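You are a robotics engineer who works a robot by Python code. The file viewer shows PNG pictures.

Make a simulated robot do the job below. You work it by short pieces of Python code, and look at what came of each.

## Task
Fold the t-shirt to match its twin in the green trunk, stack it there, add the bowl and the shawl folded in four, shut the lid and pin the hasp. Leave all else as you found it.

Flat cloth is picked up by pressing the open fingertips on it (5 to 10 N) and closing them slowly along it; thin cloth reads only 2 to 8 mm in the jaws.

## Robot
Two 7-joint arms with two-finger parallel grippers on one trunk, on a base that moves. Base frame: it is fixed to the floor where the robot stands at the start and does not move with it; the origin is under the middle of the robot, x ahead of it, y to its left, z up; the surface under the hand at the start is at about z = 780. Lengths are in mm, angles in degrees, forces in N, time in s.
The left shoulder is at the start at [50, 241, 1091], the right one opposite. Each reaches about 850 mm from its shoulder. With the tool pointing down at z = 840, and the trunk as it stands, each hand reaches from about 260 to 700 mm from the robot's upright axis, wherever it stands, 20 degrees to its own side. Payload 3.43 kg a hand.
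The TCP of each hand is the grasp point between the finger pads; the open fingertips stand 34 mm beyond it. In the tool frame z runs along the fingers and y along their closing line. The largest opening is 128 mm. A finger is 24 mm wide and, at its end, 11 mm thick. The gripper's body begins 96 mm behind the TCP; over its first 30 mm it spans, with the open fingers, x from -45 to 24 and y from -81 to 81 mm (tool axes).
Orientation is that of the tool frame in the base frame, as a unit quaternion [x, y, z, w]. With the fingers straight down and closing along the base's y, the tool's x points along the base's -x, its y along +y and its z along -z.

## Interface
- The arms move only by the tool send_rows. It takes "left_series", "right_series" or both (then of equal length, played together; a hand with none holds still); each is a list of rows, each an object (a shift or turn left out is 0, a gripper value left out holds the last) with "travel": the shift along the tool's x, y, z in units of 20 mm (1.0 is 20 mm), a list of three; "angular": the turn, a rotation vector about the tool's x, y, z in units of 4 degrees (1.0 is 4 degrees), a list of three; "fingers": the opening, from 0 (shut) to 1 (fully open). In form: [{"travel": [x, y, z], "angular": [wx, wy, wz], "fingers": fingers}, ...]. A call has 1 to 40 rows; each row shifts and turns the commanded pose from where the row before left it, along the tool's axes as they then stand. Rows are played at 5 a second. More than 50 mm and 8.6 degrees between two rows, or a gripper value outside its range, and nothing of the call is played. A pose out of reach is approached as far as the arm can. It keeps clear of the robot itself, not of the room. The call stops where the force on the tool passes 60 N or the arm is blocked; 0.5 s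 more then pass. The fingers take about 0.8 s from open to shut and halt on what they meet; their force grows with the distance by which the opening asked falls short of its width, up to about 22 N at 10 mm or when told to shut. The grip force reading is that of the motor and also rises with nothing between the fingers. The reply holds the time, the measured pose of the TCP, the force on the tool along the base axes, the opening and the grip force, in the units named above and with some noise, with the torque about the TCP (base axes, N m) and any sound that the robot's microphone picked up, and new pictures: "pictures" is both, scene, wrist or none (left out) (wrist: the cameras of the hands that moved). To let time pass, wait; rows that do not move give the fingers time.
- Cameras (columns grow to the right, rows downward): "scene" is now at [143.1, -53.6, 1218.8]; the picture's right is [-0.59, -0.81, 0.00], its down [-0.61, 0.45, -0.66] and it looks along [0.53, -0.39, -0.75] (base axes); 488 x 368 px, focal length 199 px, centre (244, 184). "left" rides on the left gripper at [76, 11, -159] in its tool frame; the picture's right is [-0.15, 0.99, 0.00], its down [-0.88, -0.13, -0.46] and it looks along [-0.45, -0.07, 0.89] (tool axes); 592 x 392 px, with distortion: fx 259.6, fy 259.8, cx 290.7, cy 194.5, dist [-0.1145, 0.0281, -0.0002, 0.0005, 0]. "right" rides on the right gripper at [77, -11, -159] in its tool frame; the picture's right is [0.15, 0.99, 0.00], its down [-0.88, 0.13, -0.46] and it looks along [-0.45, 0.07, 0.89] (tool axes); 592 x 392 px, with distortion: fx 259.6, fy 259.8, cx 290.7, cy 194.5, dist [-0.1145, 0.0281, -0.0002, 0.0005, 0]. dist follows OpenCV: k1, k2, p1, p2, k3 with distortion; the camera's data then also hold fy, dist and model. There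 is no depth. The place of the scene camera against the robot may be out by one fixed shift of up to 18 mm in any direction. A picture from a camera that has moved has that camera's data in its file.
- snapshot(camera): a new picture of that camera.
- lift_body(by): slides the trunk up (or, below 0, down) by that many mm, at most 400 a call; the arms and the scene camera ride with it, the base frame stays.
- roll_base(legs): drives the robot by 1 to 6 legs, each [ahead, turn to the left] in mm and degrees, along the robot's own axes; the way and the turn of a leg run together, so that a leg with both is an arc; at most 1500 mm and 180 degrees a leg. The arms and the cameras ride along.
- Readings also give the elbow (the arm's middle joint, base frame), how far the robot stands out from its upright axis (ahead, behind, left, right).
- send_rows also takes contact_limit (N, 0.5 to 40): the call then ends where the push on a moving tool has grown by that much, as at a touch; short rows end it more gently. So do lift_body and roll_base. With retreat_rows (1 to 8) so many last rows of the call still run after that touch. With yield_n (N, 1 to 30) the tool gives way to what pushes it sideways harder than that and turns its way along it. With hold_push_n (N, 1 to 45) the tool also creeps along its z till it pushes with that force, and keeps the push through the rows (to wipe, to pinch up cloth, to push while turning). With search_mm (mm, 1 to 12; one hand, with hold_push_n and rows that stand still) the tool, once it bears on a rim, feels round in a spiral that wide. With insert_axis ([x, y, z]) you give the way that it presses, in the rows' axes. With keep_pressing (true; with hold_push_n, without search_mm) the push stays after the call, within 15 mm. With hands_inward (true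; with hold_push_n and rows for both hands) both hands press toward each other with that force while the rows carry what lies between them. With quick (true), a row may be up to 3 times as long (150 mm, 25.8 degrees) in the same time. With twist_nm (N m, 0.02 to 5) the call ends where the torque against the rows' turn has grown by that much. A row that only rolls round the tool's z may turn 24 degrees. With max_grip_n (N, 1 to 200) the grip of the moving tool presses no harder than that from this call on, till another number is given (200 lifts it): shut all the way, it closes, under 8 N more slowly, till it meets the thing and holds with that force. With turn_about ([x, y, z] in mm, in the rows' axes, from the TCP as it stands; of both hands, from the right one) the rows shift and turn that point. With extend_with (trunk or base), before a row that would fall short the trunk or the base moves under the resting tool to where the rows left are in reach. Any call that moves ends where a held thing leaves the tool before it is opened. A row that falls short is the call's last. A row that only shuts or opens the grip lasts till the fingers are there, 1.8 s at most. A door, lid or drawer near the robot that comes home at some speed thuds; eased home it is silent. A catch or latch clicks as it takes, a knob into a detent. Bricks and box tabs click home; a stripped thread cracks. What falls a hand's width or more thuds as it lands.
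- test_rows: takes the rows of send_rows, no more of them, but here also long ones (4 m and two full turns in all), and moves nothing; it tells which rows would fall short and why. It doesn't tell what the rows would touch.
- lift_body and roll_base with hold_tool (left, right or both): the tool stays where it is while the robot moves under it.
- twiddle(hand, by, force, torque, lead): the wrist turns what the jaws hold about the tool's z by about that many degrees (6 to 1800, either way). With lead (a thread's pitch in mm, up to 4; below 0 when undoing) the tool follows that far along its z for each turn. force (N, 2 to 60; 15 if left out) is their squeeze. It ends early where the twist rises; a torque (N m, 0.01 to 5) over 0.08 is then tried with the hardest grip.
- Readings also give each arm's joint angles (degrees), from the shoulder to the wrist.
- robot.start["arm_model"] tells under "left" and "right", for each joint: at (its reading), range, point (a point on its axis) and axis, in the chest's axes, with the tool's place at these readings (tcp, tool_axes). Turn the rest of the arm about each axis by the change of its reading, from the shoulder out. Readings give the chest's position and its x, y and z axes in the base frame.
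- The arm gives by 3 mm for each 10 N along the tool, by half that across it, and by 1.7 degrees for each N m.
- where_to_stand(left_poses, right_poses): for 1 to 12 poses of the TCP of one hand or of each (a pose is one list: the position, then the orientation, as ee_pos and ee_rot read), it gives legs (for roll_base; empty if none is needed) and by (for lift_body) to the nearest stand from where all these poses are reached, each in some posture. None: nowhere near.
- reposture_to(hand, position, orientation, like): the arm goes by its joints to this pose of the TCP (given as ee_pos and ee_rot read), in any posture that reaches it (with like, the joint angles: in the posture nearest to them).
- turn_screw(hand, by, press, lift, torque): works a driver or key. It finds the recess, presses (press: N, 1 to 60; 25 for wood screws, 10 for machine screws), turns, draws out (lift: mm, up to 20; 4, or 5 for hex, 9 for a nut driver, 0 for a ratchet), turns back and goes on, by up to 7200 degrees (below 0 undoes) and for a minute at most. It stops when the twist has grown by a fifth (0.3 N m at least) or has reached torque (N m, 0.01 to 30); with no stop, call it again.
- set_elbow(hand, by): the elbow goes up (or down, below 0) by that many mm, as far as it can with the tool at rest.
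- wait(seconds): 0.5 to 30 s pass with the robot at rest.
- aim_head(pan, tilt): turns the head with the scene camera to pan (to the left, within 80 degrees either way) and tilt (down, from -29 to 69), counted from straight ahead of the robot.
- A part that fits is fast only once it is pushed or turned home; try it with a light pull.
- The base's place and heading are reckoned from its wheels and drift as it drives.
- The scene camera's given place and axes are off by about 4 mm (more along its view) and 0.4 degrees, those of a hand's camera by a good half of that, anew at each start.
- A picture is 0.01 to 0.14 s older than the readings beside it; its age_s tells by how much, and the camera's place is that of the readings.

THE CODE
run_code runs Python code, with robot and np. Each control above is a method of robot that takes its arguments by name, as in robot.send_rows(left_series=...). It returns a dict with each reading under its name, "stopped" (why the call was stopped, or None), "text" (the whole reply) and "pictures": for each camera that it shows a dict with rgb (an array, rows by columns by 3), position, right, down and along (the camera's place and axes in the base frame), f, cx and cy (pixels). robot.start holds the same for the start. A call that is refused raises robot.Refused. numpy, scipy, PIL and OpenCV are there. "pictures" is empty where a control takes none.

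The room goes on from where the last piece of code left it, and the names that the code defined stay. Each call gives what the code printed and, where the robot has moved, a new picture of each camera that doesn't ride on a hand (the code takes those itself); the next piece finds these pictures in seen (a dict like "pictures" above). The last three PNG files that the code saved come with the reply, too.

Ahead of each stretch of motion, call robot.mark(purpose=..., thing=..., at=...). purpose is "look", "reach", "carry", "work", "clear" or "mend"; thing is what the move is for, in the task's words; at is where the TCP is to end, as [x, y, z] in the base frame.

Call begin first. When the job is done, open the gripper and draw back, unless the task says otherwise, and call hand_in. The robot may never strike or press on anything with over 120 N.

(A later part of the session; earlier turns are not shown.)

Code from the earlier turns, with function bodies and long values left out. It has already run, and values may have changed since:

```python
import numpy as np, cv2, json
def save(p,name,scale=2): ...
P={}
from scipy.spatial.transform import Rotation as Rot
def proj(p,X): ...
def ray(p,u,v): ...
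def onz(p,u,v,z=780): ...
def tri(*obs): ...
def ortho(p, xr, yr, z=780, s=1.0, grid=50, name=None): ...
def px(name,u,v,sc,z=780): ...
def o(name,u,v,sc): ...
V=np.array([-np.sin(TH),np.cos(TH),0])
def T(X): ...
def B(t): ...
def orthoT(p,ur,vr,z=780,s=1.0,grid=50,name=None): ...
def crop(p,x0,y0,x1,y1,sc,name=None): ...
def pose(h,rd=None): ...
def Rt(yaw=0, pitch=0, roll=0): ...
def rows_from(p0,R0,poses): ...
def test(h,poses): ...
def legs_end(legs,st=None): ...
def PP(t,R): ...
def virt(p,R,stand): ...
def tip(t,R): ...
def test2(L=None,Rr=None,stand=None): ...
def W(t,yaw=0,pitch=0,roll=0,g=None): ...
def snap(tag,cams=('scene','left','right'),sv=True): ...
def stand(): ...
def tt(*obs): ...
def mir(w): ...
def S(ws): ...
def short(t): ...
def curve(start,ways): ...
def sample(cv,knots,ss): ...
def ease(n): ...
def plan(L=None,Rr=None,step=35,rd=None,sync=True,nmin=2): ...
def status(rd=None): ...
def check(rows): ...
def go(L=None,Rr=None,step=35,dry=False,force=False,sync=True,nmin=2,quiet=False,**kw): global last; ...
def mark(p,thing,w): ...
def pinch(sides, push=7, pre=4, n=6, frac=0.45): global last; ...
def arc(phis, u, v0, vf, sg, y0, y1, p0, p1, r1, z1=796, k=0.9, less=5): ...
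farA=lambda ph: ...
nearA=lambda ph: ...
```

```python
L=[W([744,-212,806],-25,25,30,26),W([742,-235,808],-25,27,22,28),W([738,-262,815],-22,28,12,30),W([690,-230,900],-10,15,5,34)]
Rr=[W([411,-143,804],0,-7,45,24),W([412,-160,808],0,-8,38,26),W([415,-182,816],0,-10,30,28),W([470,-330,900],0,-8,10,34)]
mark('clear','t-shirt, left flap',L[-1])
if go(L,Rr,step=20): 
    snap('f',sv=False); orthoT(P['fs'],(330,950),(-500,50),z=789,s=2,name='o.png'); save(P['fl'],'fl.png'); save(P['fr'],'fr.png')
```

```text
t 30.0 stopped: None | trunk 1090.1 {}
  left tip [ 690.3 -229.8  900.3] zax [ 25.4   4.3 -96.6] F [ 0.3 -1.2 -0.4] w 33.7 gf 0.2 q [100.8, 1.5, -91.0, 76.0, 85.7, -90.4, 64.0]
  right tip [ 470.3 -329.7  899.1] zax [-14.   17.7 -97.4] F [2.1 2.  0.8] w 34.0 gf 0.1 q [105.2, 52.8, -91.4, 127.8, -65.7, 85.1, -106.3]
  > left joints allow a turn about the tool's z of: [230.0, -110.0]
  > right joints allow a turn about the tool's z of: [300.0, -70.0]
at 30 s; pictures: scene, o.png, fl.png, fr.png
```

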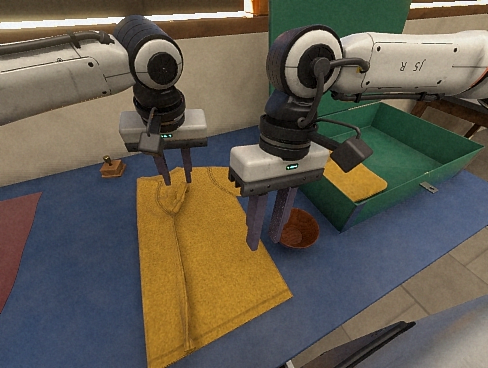

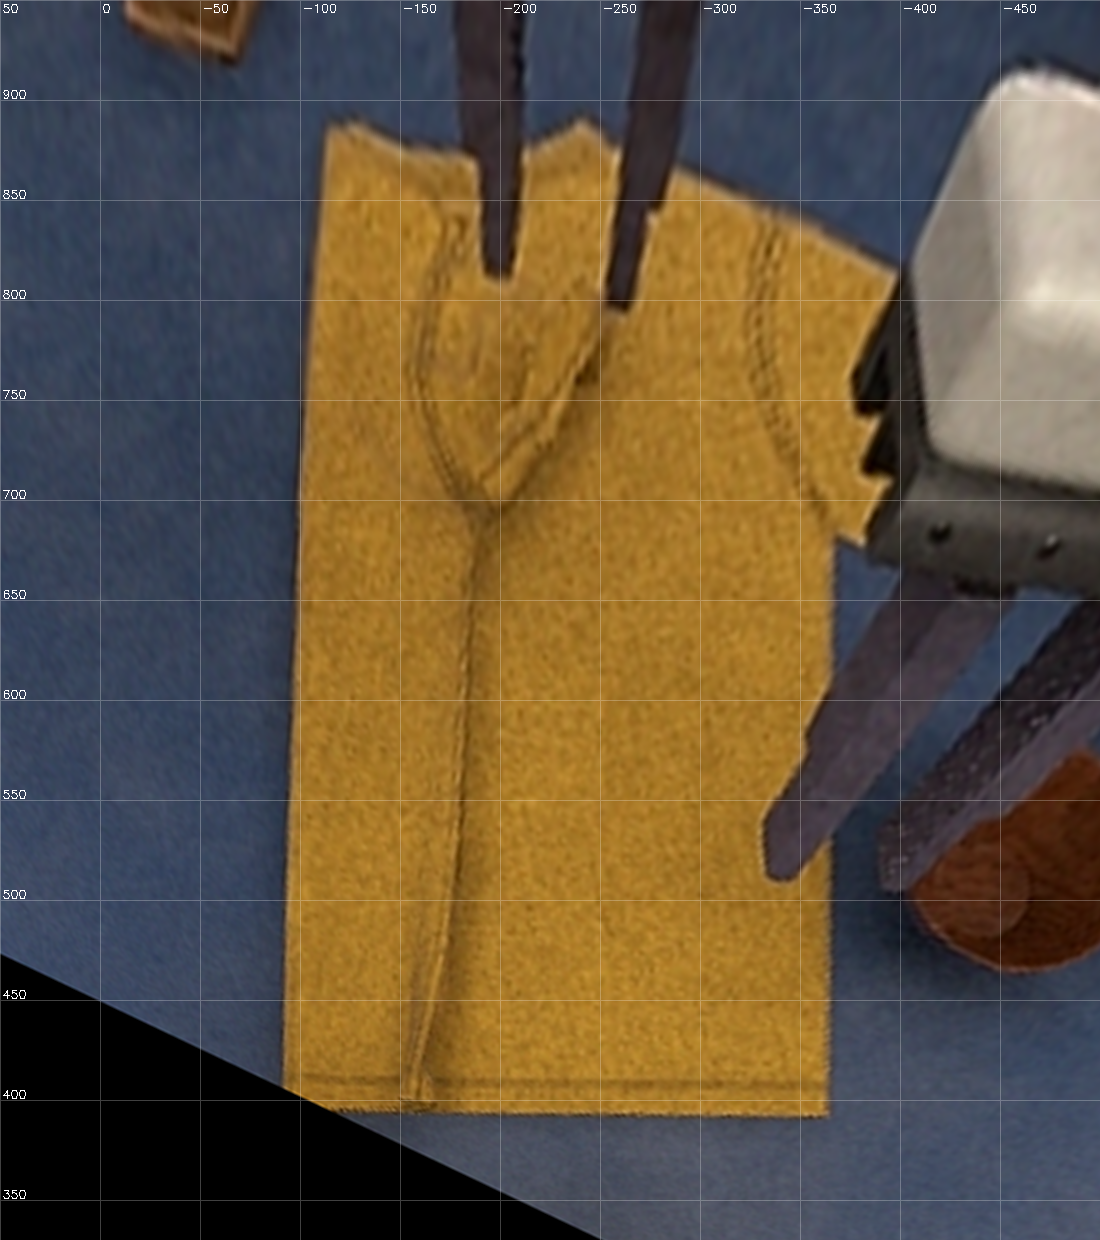

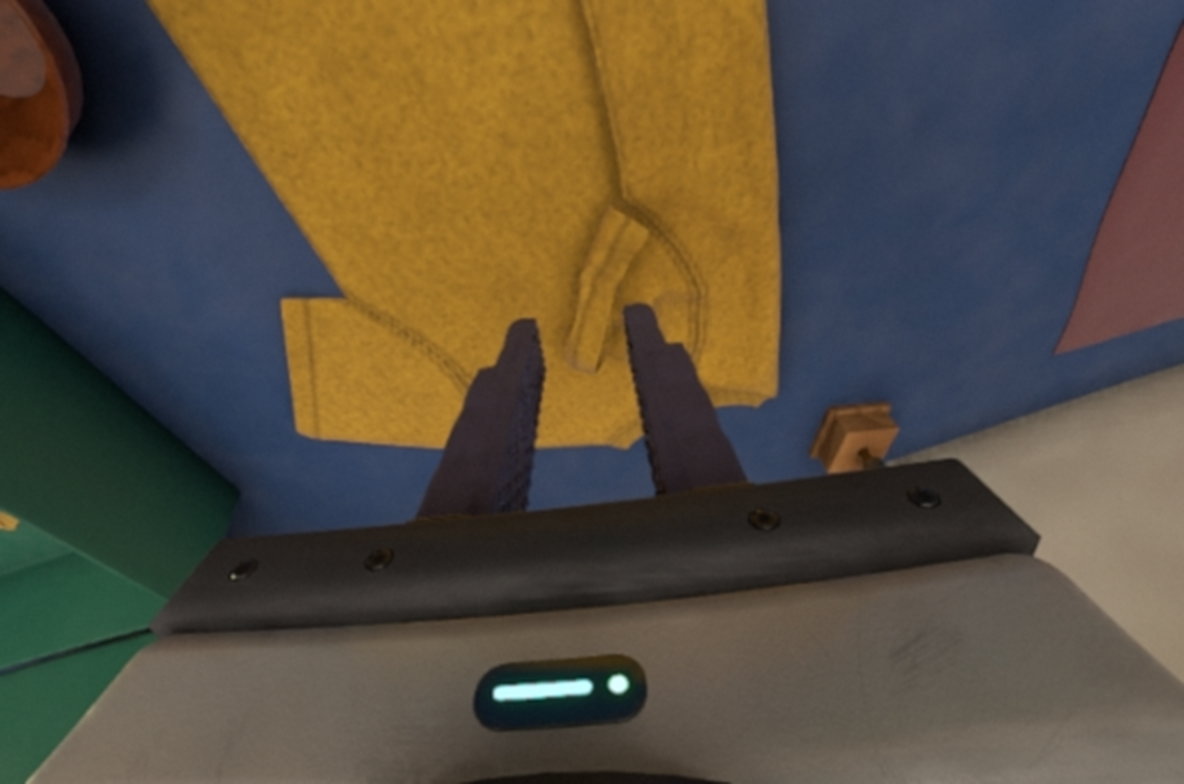

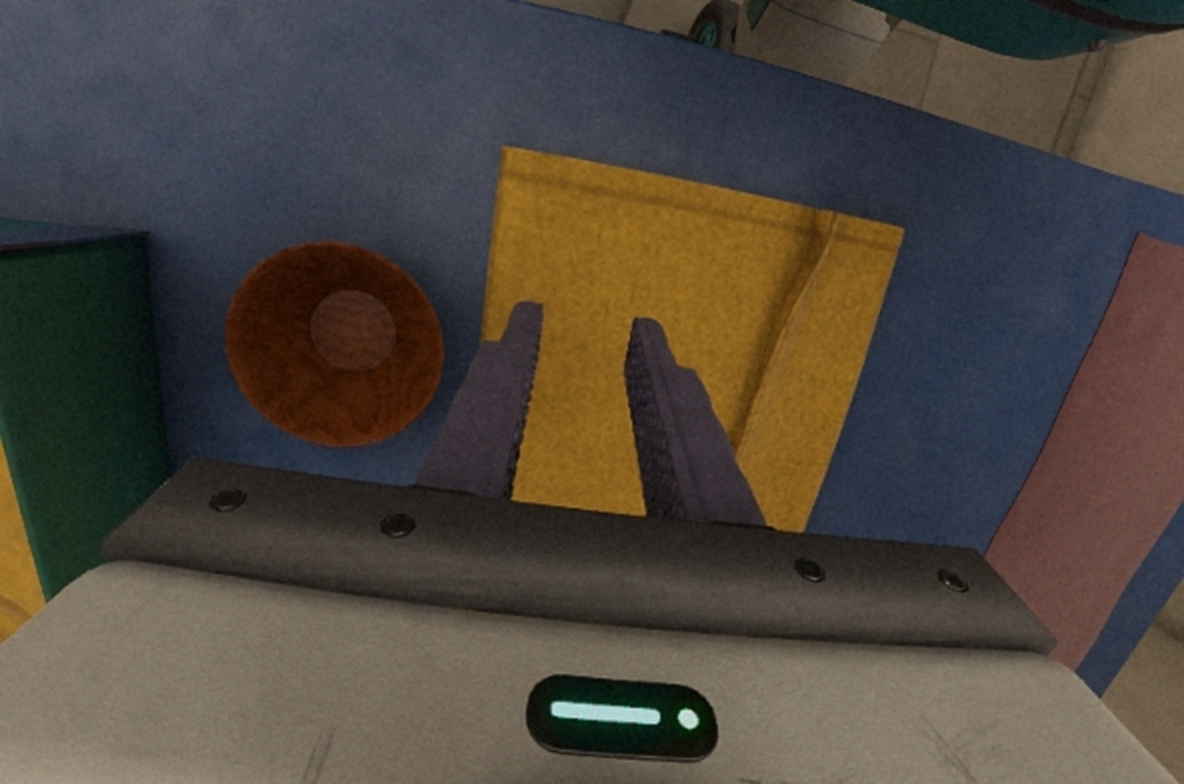

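```python
print(T(px('fl',281,298,2,782)),T(px('fl',297,435,2,782)),T(px('fr',503,146,2,782)))
print('bowl',tt(o('fr',353,329,2),o('al',91,62,2)), tt(o('fr',353,329,2),o('ar',776,68,2)))
L=[W([600,-150,900],-5,5,0,32),W([470,-150,890],0,-5,0,30),W([420,-270,855],0,-10,0,28),W([412,-345,812],0,-10,0,28)]
Rr=[W([540,-420,900],-10,-2,0,32),W([660,-430,885],-22,5,0,30),W([730,-423,845],-30,10,0,28),W([738,-423,812],-30,10,0,28)]
mark('reach','t-shirt, right sleeve and right hem corner',Rr[-1])
if go(L,Rr,step=40): snap('g',('left','right'))
```

```text
[ 668.8 -400.3  782. ] [ 767.5 -464.4  782. ] [ 390.8 -363.2  782. ]
bowl (array([ 503.3, -440.2,  780.2]), array([0.9, 0.9])) (array([ 503.2, -439.3,  785.6]), array([0.7, 0.7]))
t 33.4 stopped: None | trunk 1090.6 {}
  left tip [ 412.3 -346.3  811.4] zax [-17.4  -0.2 -98.5] F [ 2.6 -0.8  0.1] w 27.8 gf 0.0 q [90.2, -16.1, -92.6, 87.2, 100.1, -85.0, 103.2]
  right tip [ 737.7 -423.8  811.8] zax [ 14.5  -9.3 -98.5] F [1.2 2.4 2.3] w 27.8 gf 0.0 q [96.8, 36.4, -102.7, 83.0, -93.3, 80.1, -103.6]
  > left joints allow a turn about the tool's z of: [270.0, -70.0]
  > right joints allow a turn about the tool's z of: [270.0, -60.0]
at 33 s; pictures: scene, gl.png, gr.png
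```

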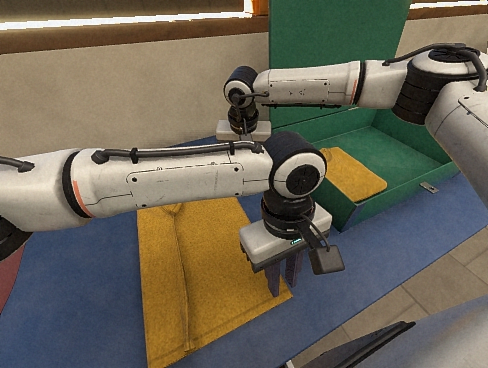

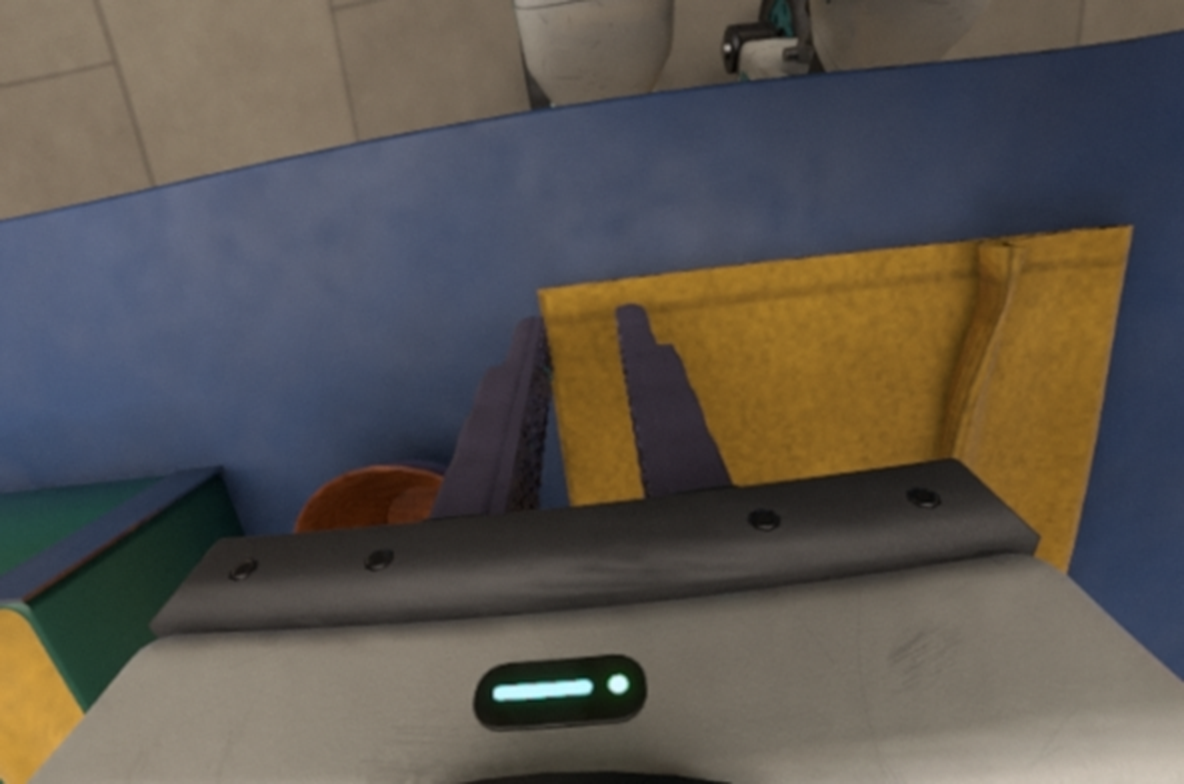

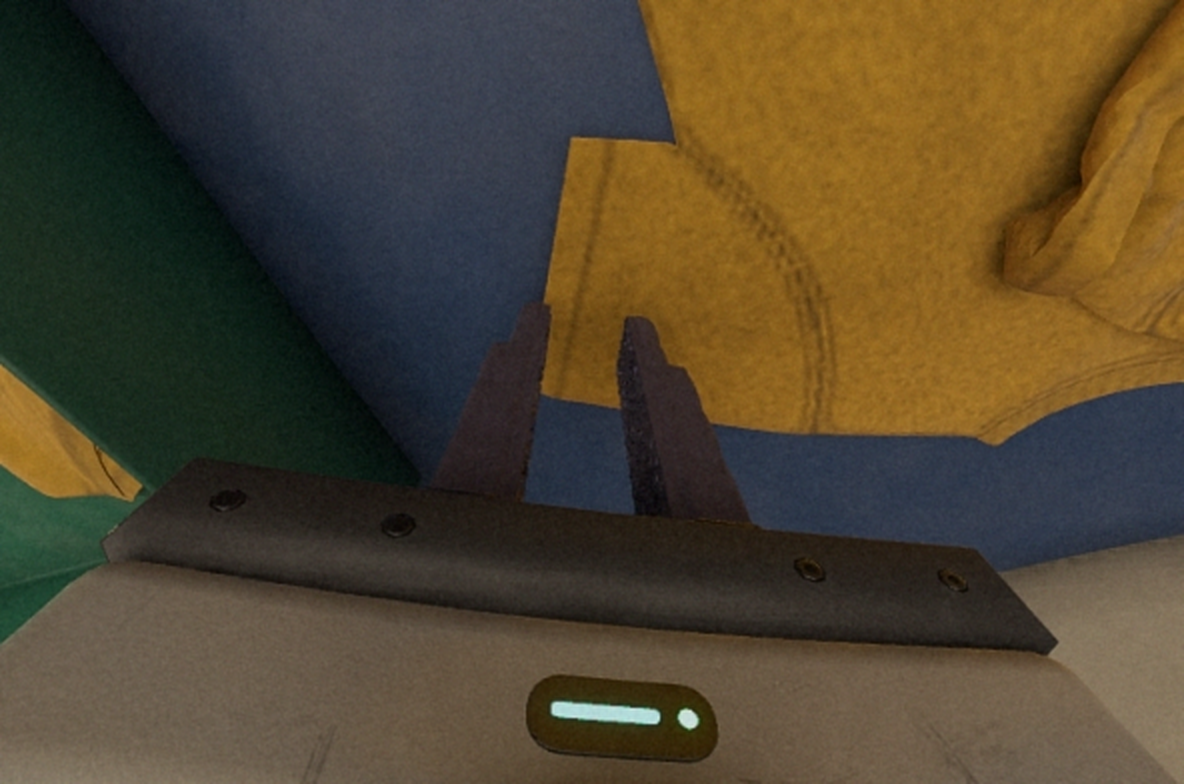

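```python
c1=T(px('gr',570,137,2,782)); c2=T(px('gr',543,340,2,782)); hm=T(px('gl',538,290,2,782)); print(c1,c2,hm,T(px('gl',1132,226,2,786)))
d=(c2-c1)[:2]; d/=np.linalg.norm(d); nrm=np.array([-d[1],d[0]])   # inward normal
print(d,nrm)
g=c1[:2]+d*70+nrm*18; print(g)
L=[W([hm[0]+17,hm[1]+18,786],0,-10,0,28)]; Rr=[W([g[0],g[1],786],-30,10,0,28)]
if go(L,Rr,step=12,quiet=True):
    mark('work','pinch up the t-shirt edge',Rr[-1])
    pinch({'left':1,'right':1},pre=3,n=5,frac=0.43)
    snap('h',('left','right'))
```

```text
[ 668.9 -402.8  782. ] [ 746.6 -448.4  782. ] [ 392.5 -362.9  782. ] [397.6 -92.  786. ]
[ 0.86244738 -0.50614673] [0.50614673 0.86244738]
[ 738.38195798 -422.706218  ]
t 36.5 stopped: None | trunk 1090.6 {}
  left tip [ 408.2 -334.2  784. ] zax [-16.9  -0.6 -98.6] F [ 1.6 -3.5  6.7] w 4.1 gf 22.2 q [87.6, -14.0, -95.5, 90.9, 96.9, -82.2, 104.4]
  right tip [ 745.  -412.7  785. ] zax [ 15.6  -8.6 -98.4] F [-1.1  0.6  6.3] w 4.1 gf 22.6 q [93.6, 34.3, -103.2, 80.9, -95.4, 77.0, -102.0]
  > left joints allow a turn about the tool's z of: [270.0, -70.0]
  > right joints allow a turn about the tool's z of: [270.0, -70.0]
at 37 s; pictures: scene, hl.png, hr.png
```

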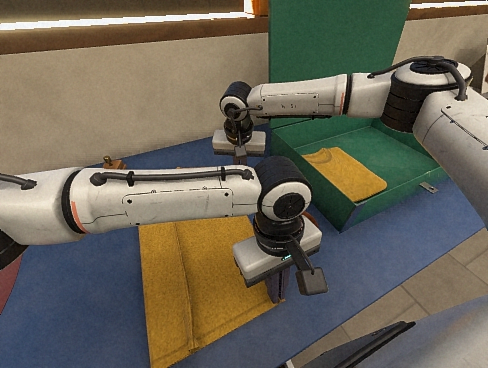

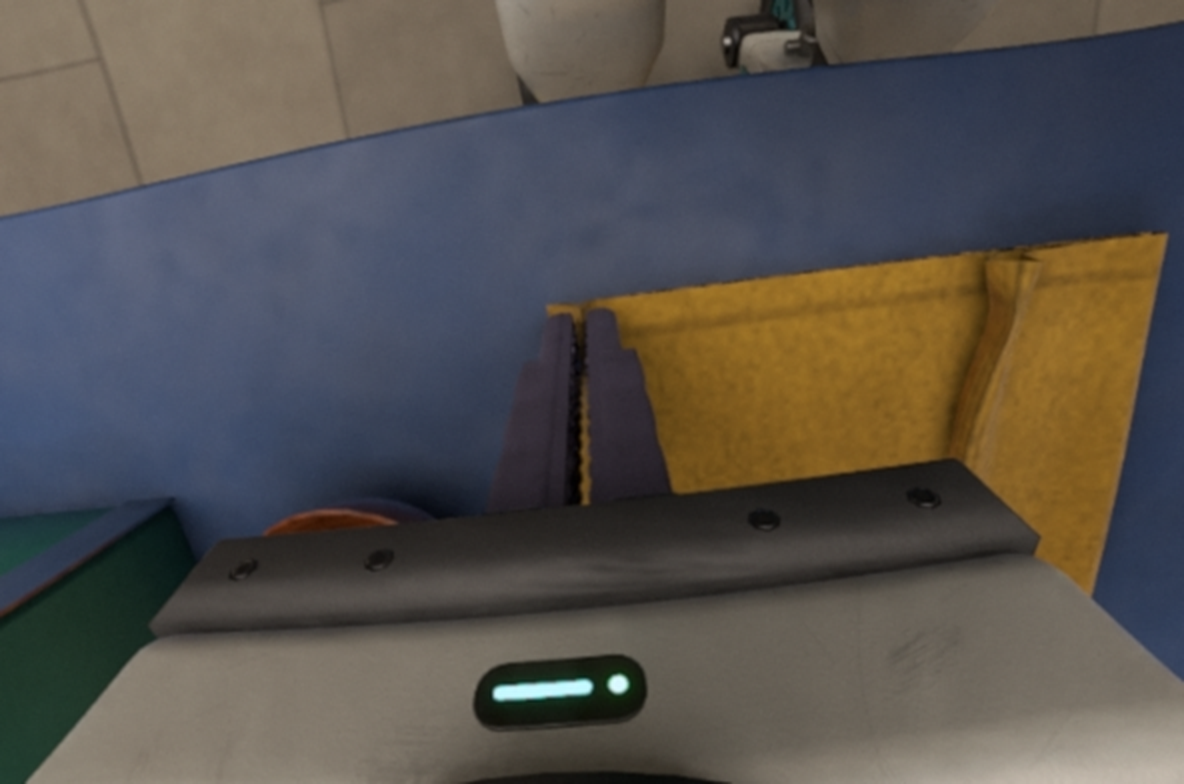

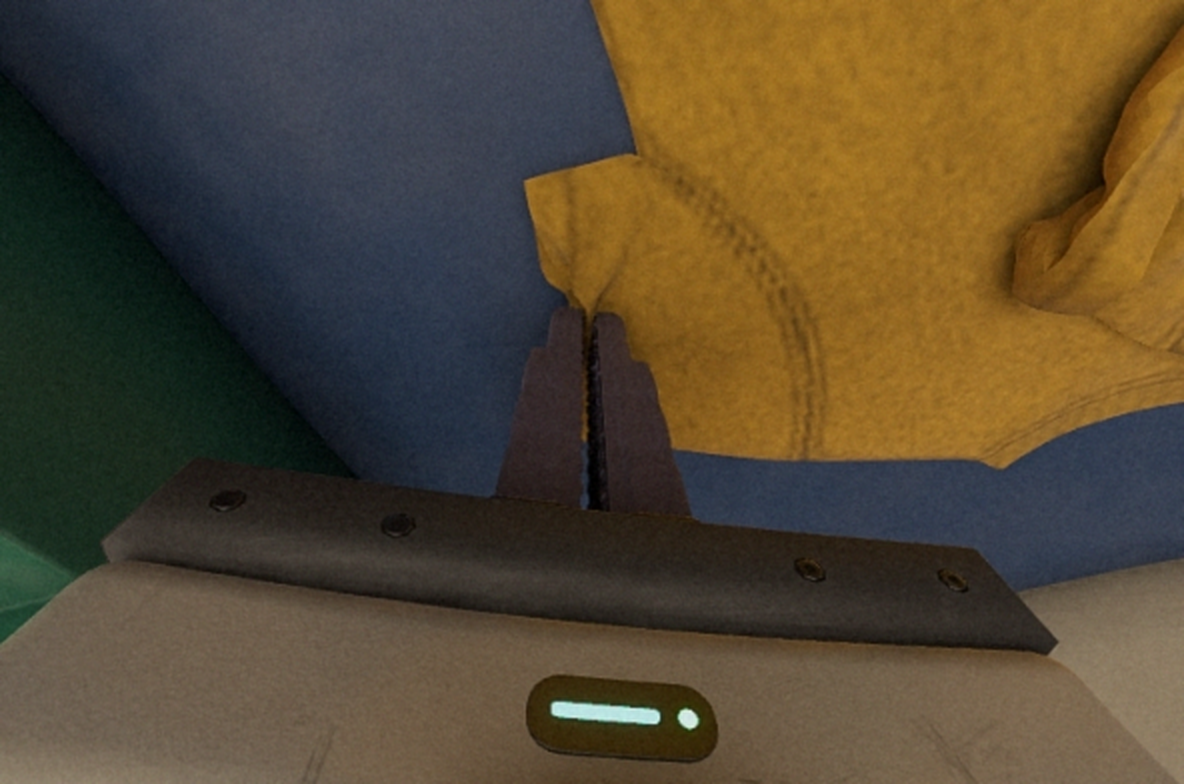

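```python
ph=[20,45,70,95,120,145,165,180]
Rr=[arc([p],745+6*p/180,-412.7,-295,-1,30,-25,10,25,30,z1=803,k=0.82,less=6)[0] for p in ph]
L=arc(ph,408.5,-334.2,-281,-1,0,0,-10,-7,45,z1=795,less=5)
mark('work','fold the t-shirt: right side in',Rr[-1])
if go(L,Rr,step=20):
    snap('i',sv=False); orthoT(P['is'],(330,950),(-500,50),z=789,s=2,name='o.png'); save(P['il'],'il.png'); save(P['ir'],'ir.png')
```

```text
t 41.0 stopped: None | trunk 1091.4 {}
  left tip [ 408.3 -230.7  792.7] zax [-12.6 -70.  -70.3] F [ 0.8 -2.5  0.9] w 3.7 gf 21.8 q [67.6, 44.4, -93.7, 135.8, 72.6, -43.3, 86.7]
  right tip [ 750.1 -182.8  798.9] zax [ 38.3 -29.4 -87.6] F [1.4 3.3 3.8] w 3.7 gf 22.2 q [95.0, -8.0, -109.5, 63.3, -104.0, 83.7, -137.6]
  > left joints allow a turn about the tool's z of: [360.0, -90.0]
  > right joints allow a turn about the tool's z of: [330.0, -30.0]
at 41 s; pictures: scene, o.png, il.png, ir.png
```

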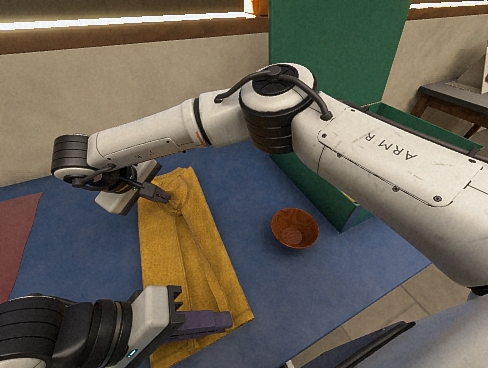

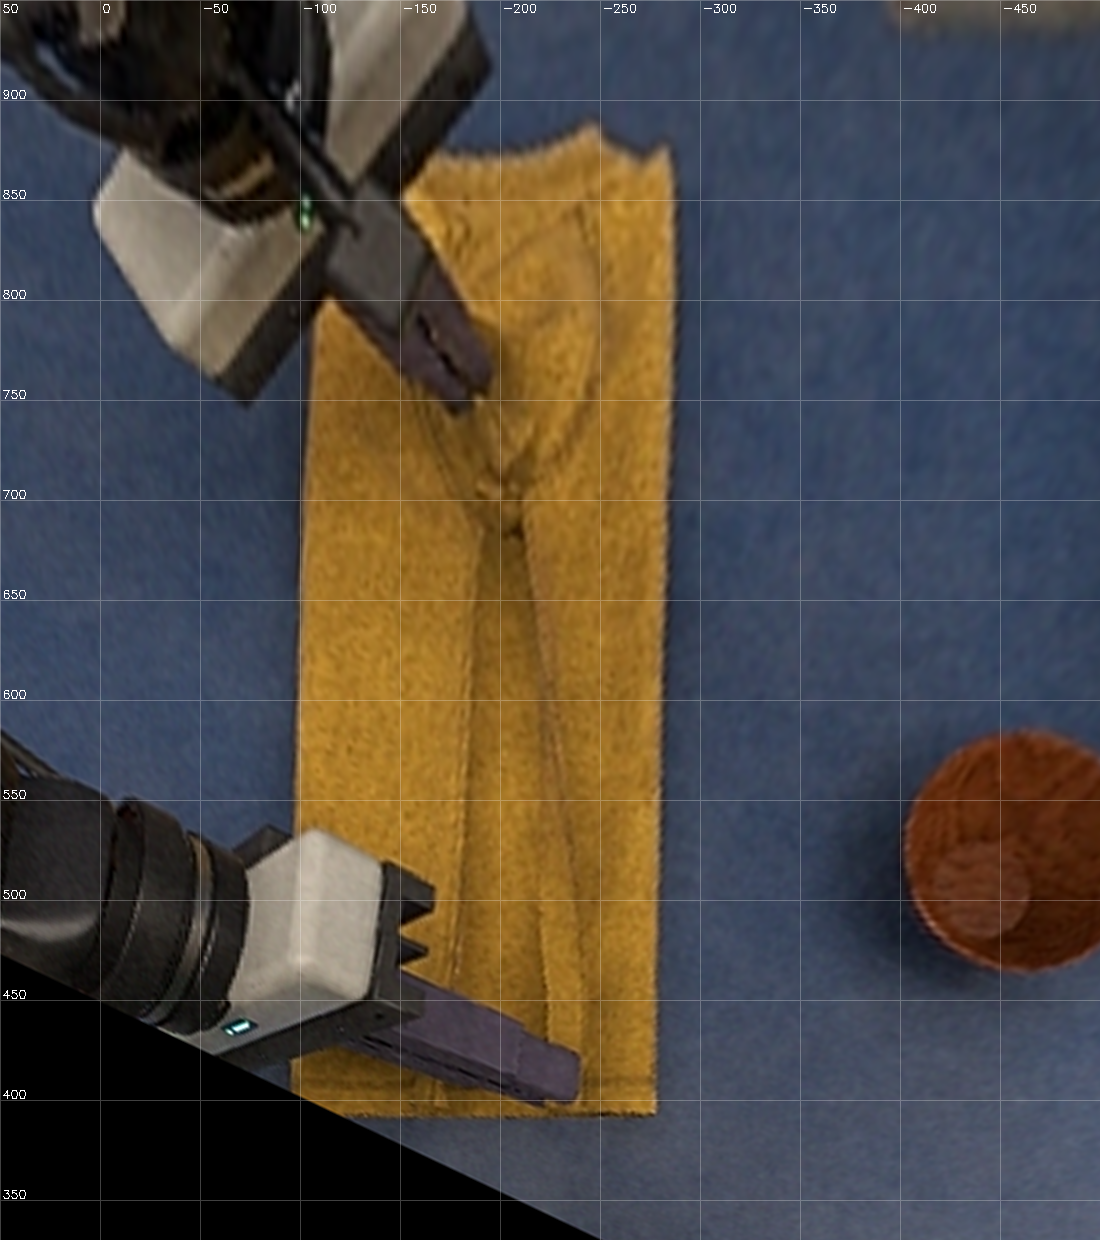

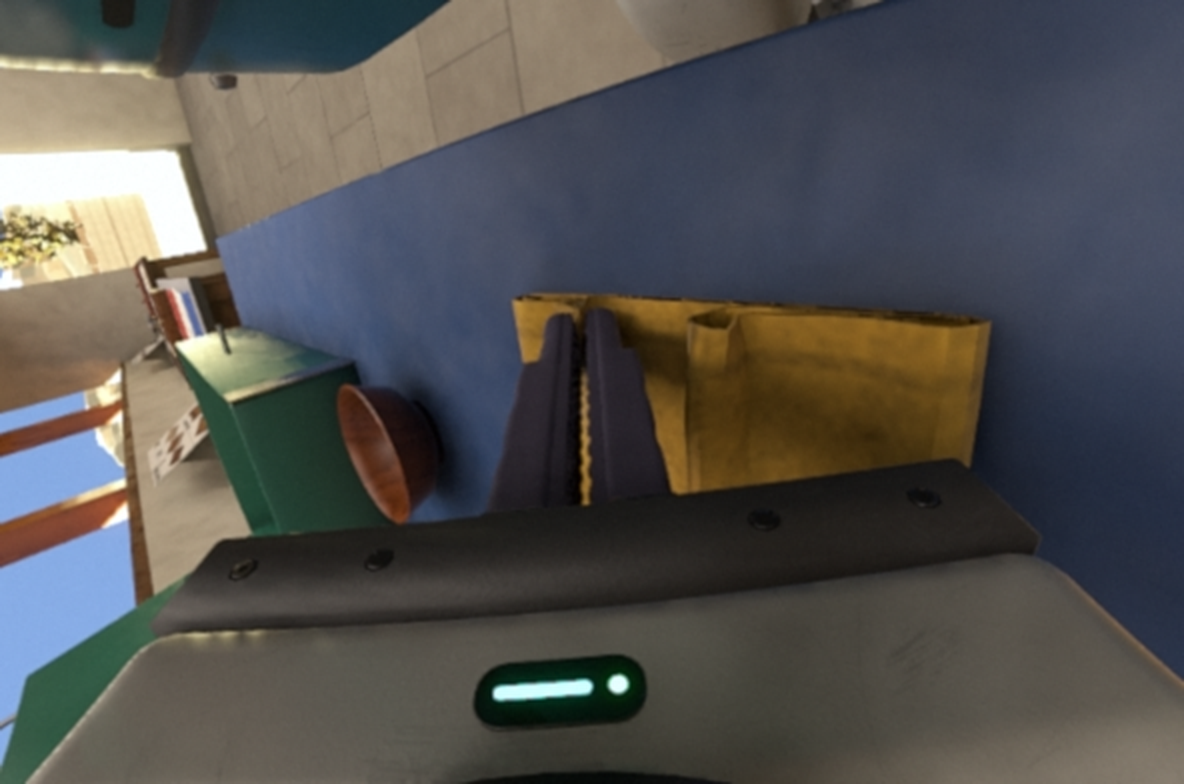

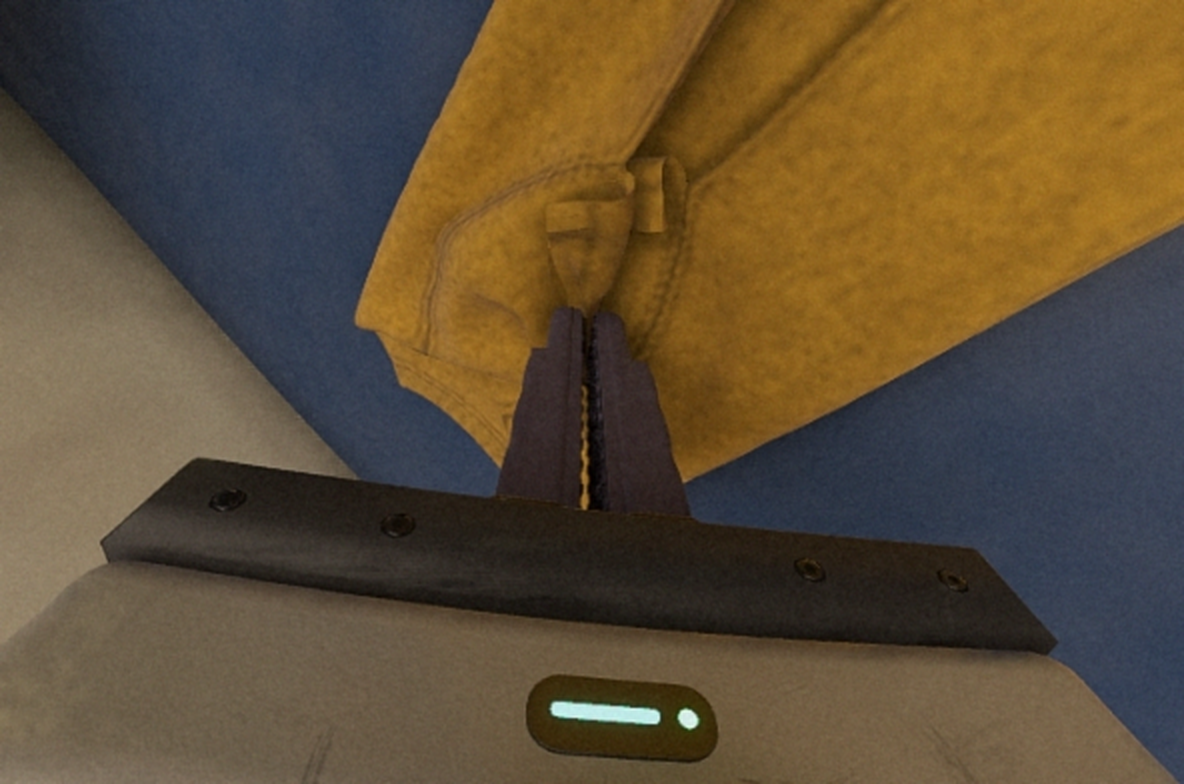

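```python
def W(t,yaw=0,pitch=0,roll=0,g=None,fwd=0):
    R=Rot.from_rotvec(-np.radians(fwd)*V)*Rt(yaw,pitch,roll); return (tip(t,R),R,g)
def half(yl,yr,pl,pr,f1):
    L=[W([420,-130,900],yl/2,0,0),W([410,-120,830],yl,pl),W([410,-120,785],yl,pl),W([520,-120,960],yl,pl,0,0,5),W([645,-120,990],yl,pl,0,0,12),W([780,-120,930],yl,pl,0,0,f1-5),W([851,-122,805],yl,pl,0,0,f1),W([890,-122,810],yl,pl,0,0,f1+8)]
    Rr=[W([600,-330,900],yr/2,0,0),W([410,-255,830],yr,pr),W([410,-255,785],yr,pr),W([520,-255,960],yr,pr,0,0,5),W([645,-255,990],yr,pr,0,0,12),W([780,-255,930],yr,pr,0,0,f1-5),W([851,-257,805],yr,pr,0,0,f1),W([890,-257,810],yr,pr,0,0,f1+8)]
    return L,Rr
for a in ((-90,90,10,10,22),(-90,78,10,10,22),(-90,-90,12,-15,22),(-90,-90,8,-18,22),(90,-90,-20,-20,22),(-90,90,5,5,20)):
    print(a,short(test2(*half(*a))))
```

```text
(-90, 90, 10, 10, 22) right row 4, 5, 6, 7, 8 (row 4: joint 7 at its end (1 is at the shoulder); short by 92.0 mm and 3.0 
(-90, 78, 10, 10, 22) right row 2, 5, 6, 7, 8 (row 2: joint 4 at its end (1 is at the shoulder); short by 5.0 mm and 1.0 
(-90, -90, 12, -15, 22) right row 2, 3 (row 2: joint 4 at its end (1 is at the shoulder); short by 8.0 mm and 2.0 
(-90, -90, 8, -18, 22) right row 2, 3 (row 2: joint 4 at its end (1 is at the shoulder); short by 14.0 mm and 3.0 
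(90, -90, -20, -20, 22) left  row 1, 2, 3, 4 (row 1: the arm would meet the robot's body; short by 82.0 mm and 37.0  | right row 2, 3 (row 2: joint 4 at its end (1 is at the shoulder); short by 17.0 mm and 4.0 
(-90, 90, 5, 5, 20) right row 4, 5, 6, 7, 8 (row 4: joint 6, 7 at its end (1 is at the shoulder); short by 51.0 mm and 1.0
at 41 s; pictures: scene
```

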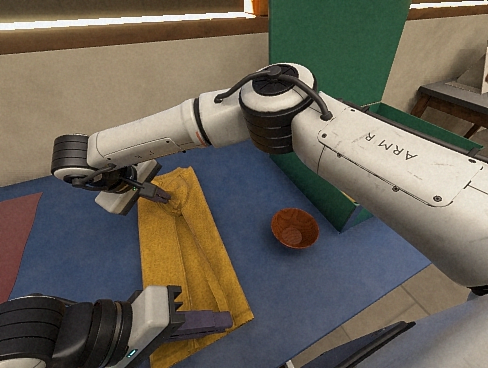

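```python
for a in ((-90,-90,10,-8,22),(-90,-90,10,-5,22),(-90,-90,8,-5,19),(-90,-90,12,-3,22)):
    print(a,short(test2(*half(*a))))
L=[W([408.5,-231,802],0,-7,-45,22),W([409,-215,805],0,-8,-38,24),W([410,-196,812],0,-9,-30,24),W([412,-150,850],-25,-4,-15,26),W([410,-122,845],-70,6,-3,28),W([408,-120,815],-90,10,0,28)]
Rr=[W([750,-183,808],25,25,-30,24),W([749,-160,810],25,27,-22,26),W([746,-135,818],22,28,-12,26),W([690,-200,890],-10,15,-3,26),W([520,-265,880],-65,0,0,28),W([408,-255,815],-90,-5,0,28)]
go(L,Rr,step=26,dry=True)
```

```text
(-90, -90, 10, -8, 22) OK
(-90, -90, 10, -5, 22) OK
(-90, -90, 8, -5, 19) OK
(-90, -90, 12, -3, 22) OK
dry 30 rows: every row is in reach
at 41 s; pictures: scene
```

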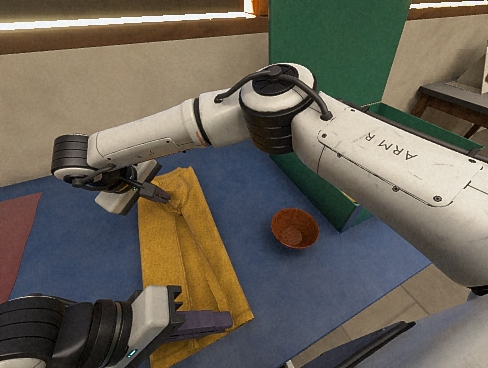

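```python
mark('clear','t-shirt, right flap',Rr[2])
if go(L[:3],Rr[:3],step=13,quiet=True):
    mark('reach','t-shirt hem',L[-1])
    if go(L[3:],Rr[3:],step=38): snap('j',('left','right'))
```

```text
t 47.6 stopped: None | trunk 1091.1 {}
  left tip [ 407.1 -120.1  814.7] zax [  0.1 -16.8 -98.6] F [ 0.  -0.2  0.7] w 28.9 gf 0.1 q [91.1, 34.5, -93.7, 143.5, 84.7, -78.3, 19.9]
  right tip [ 407.3 -253.7  815.1] zax [  0.3   8.7 -99.6] F [3.5 2.4 0.4] w 27.8 gf 0.0 q [97.0, 29.6, -97.7, 141.2, -91.5, 78.0, 21.1]
  > left joints allow a turn about the tool's z of: [190.0, -60.0]
  > right joints allow a turn about the tool's z of: [150.0, -50.0]
at 48 s; pictures: scene, jl.png, jr.png
```

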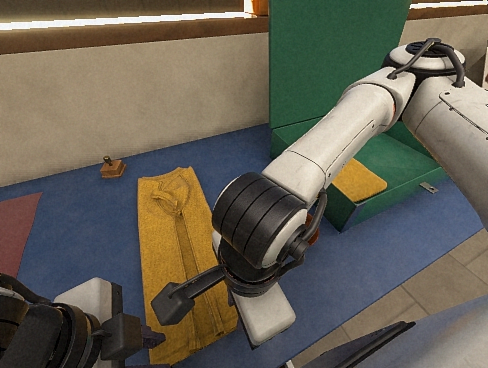

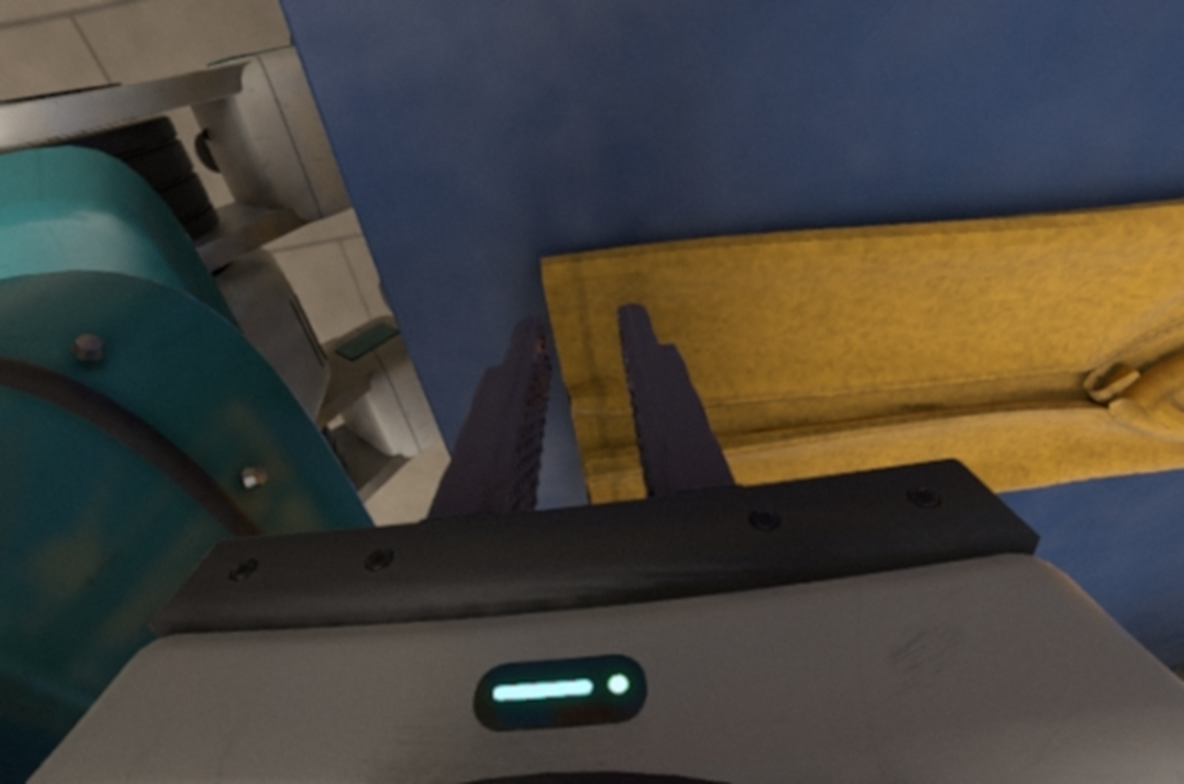

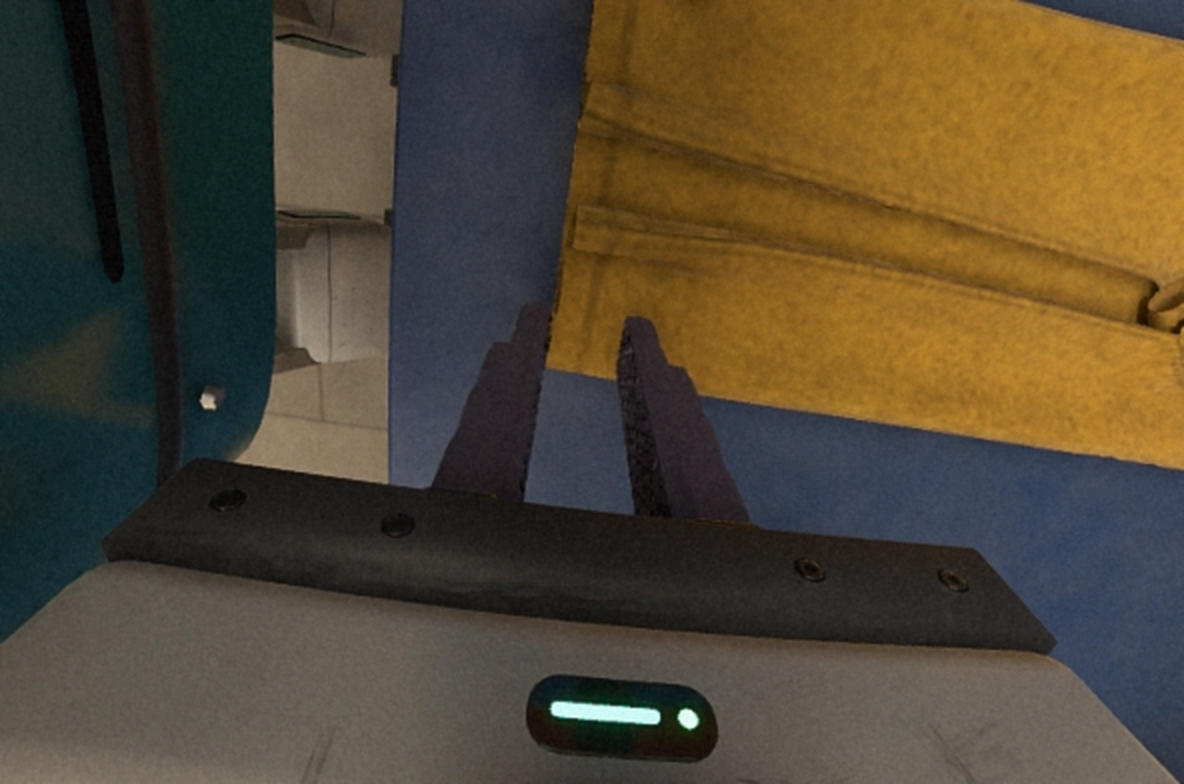

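```python
snap('j',('scene',),sv=False)
orthoT(P['js'],(330,950),(-400,0),z=789,s=2,name='o.png');
print(T(px('jl',541,258,2,784)),T(px('jl',568,390,2,784)),T(px('jr',547,370,2,784)),T(px('jr',560,270,2,784)),T(px('jr',574,247,2,786)))
print(T(px('jl',1100,206,2,784)),T(px('jl',1100,480,2,784)),T(px('jr',1100,455,2,784)))
crop(P['js'],125,155,225,245,10,'c.png')
```

```text
[394.1 -93.9 784. ] [ 394.2 -164.3  784. ] [ 394.1 -279.2  784. ] [ 394.2 -231.8  784. ] [ 398.9 -220.8  786. ]
[ 641.5 -102.5  784. ] [ 733.9 -297.2  784. ] [ 712.3 -286.2  784. ]
at 48 s; pictures: o.png, c.png
```

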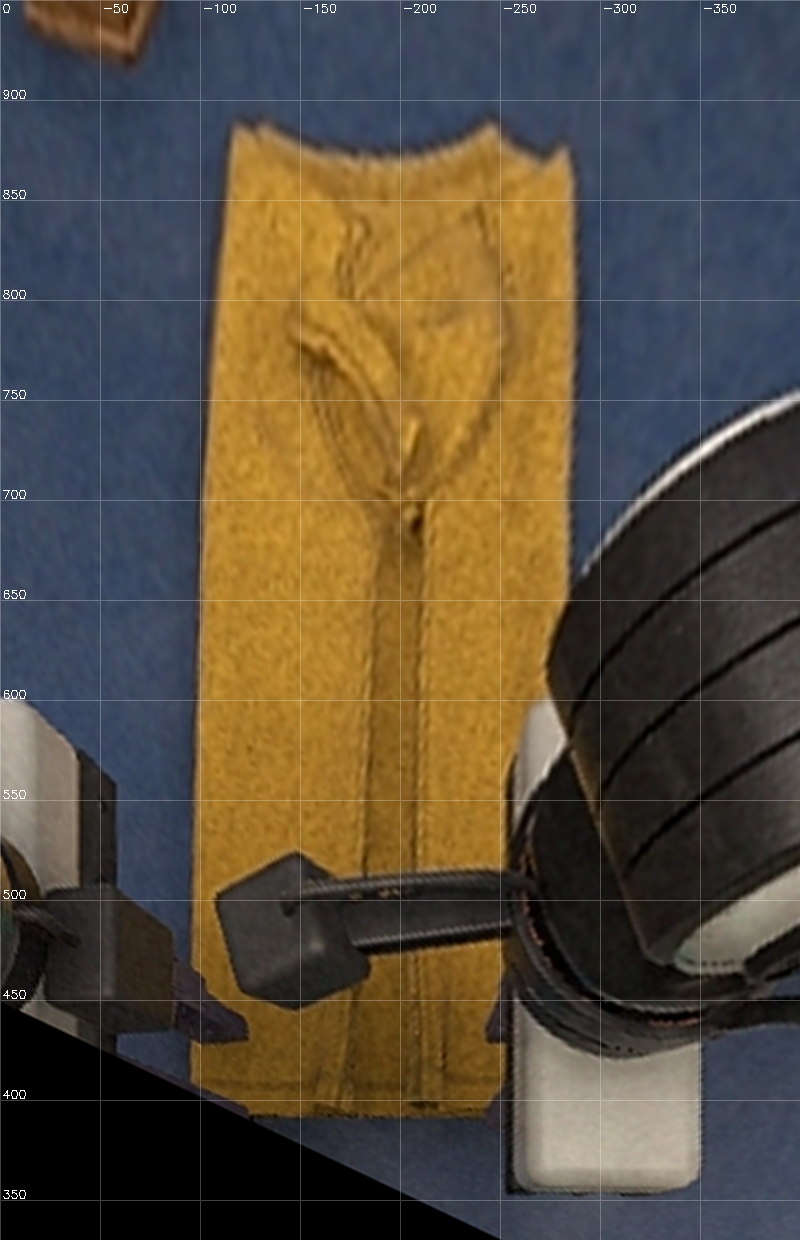

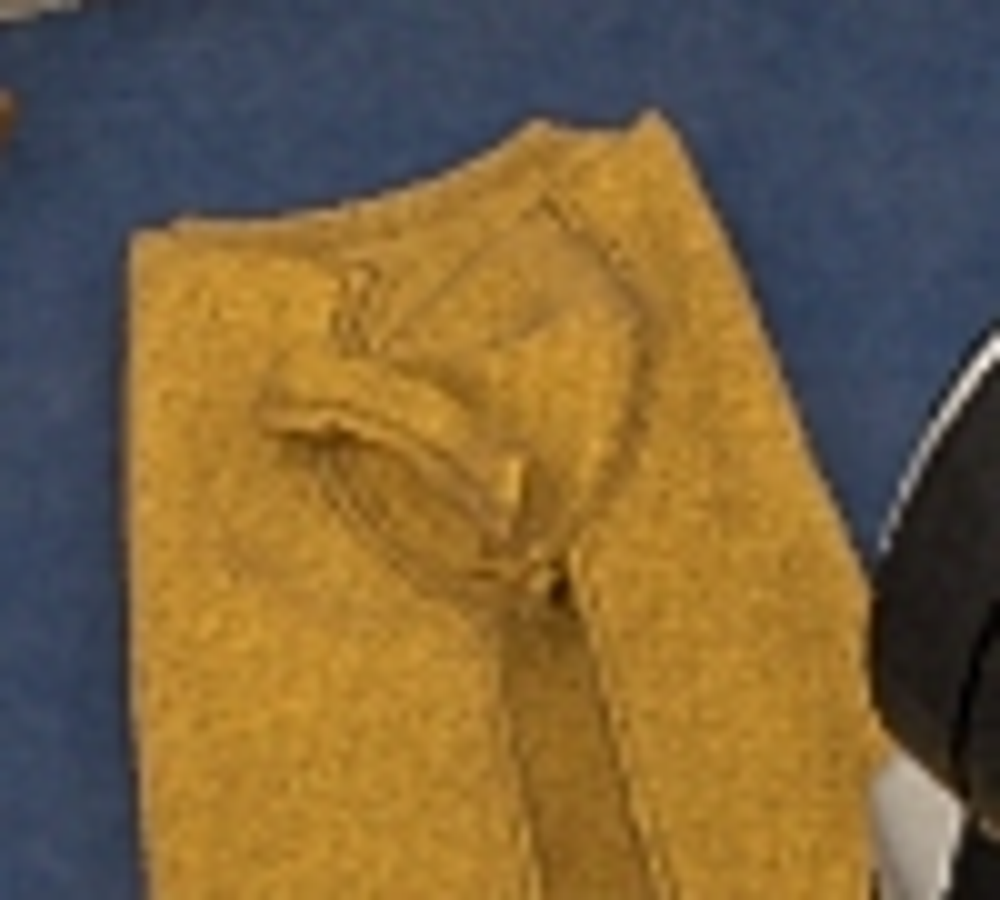

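```python
L=[W([414,-121,788],-90,10,0,28)]; Rr=[W([414,-253,787],-90,-5,0,28)]
if go(L,Rr,step=12,quiet=True):
    mark('work','pinch up the t-shirt hem',Rr[-1])
    pinch({'left':1,'right':1},push=8,pre=3,n=5,frac=0.36)
    snap('k',('left','right'))
```

```text
t 51.3 stopped: None | trunk 1091.6 {}
  left tip [ 422.6 -121.8  786. ] zax [  0.2 -17.7 -98.4] F [-1.4 -1.2  7.7] w 2.2 gf 18.4 q [87.2, 35.5, -97.6, 140.3, 78.5, -76.1, 16.4]
  right tip [ 423.  -252.8  785.4] zax [ -0.2   8.8 -99.6] F [0.7 0.9 9.7] w 1.5 gf 17.8 q [94.0, 29.8, -102.6, 137.5, -96.9, 75.5, 17.4]
  > left joints allow a turn about the tool's z of: [190.0, -160.0]
  > right joints allow a turn about the tool's z of: [160.0, -190.0]
at 51 s; pictures: scene, kl.png, kr.png
```

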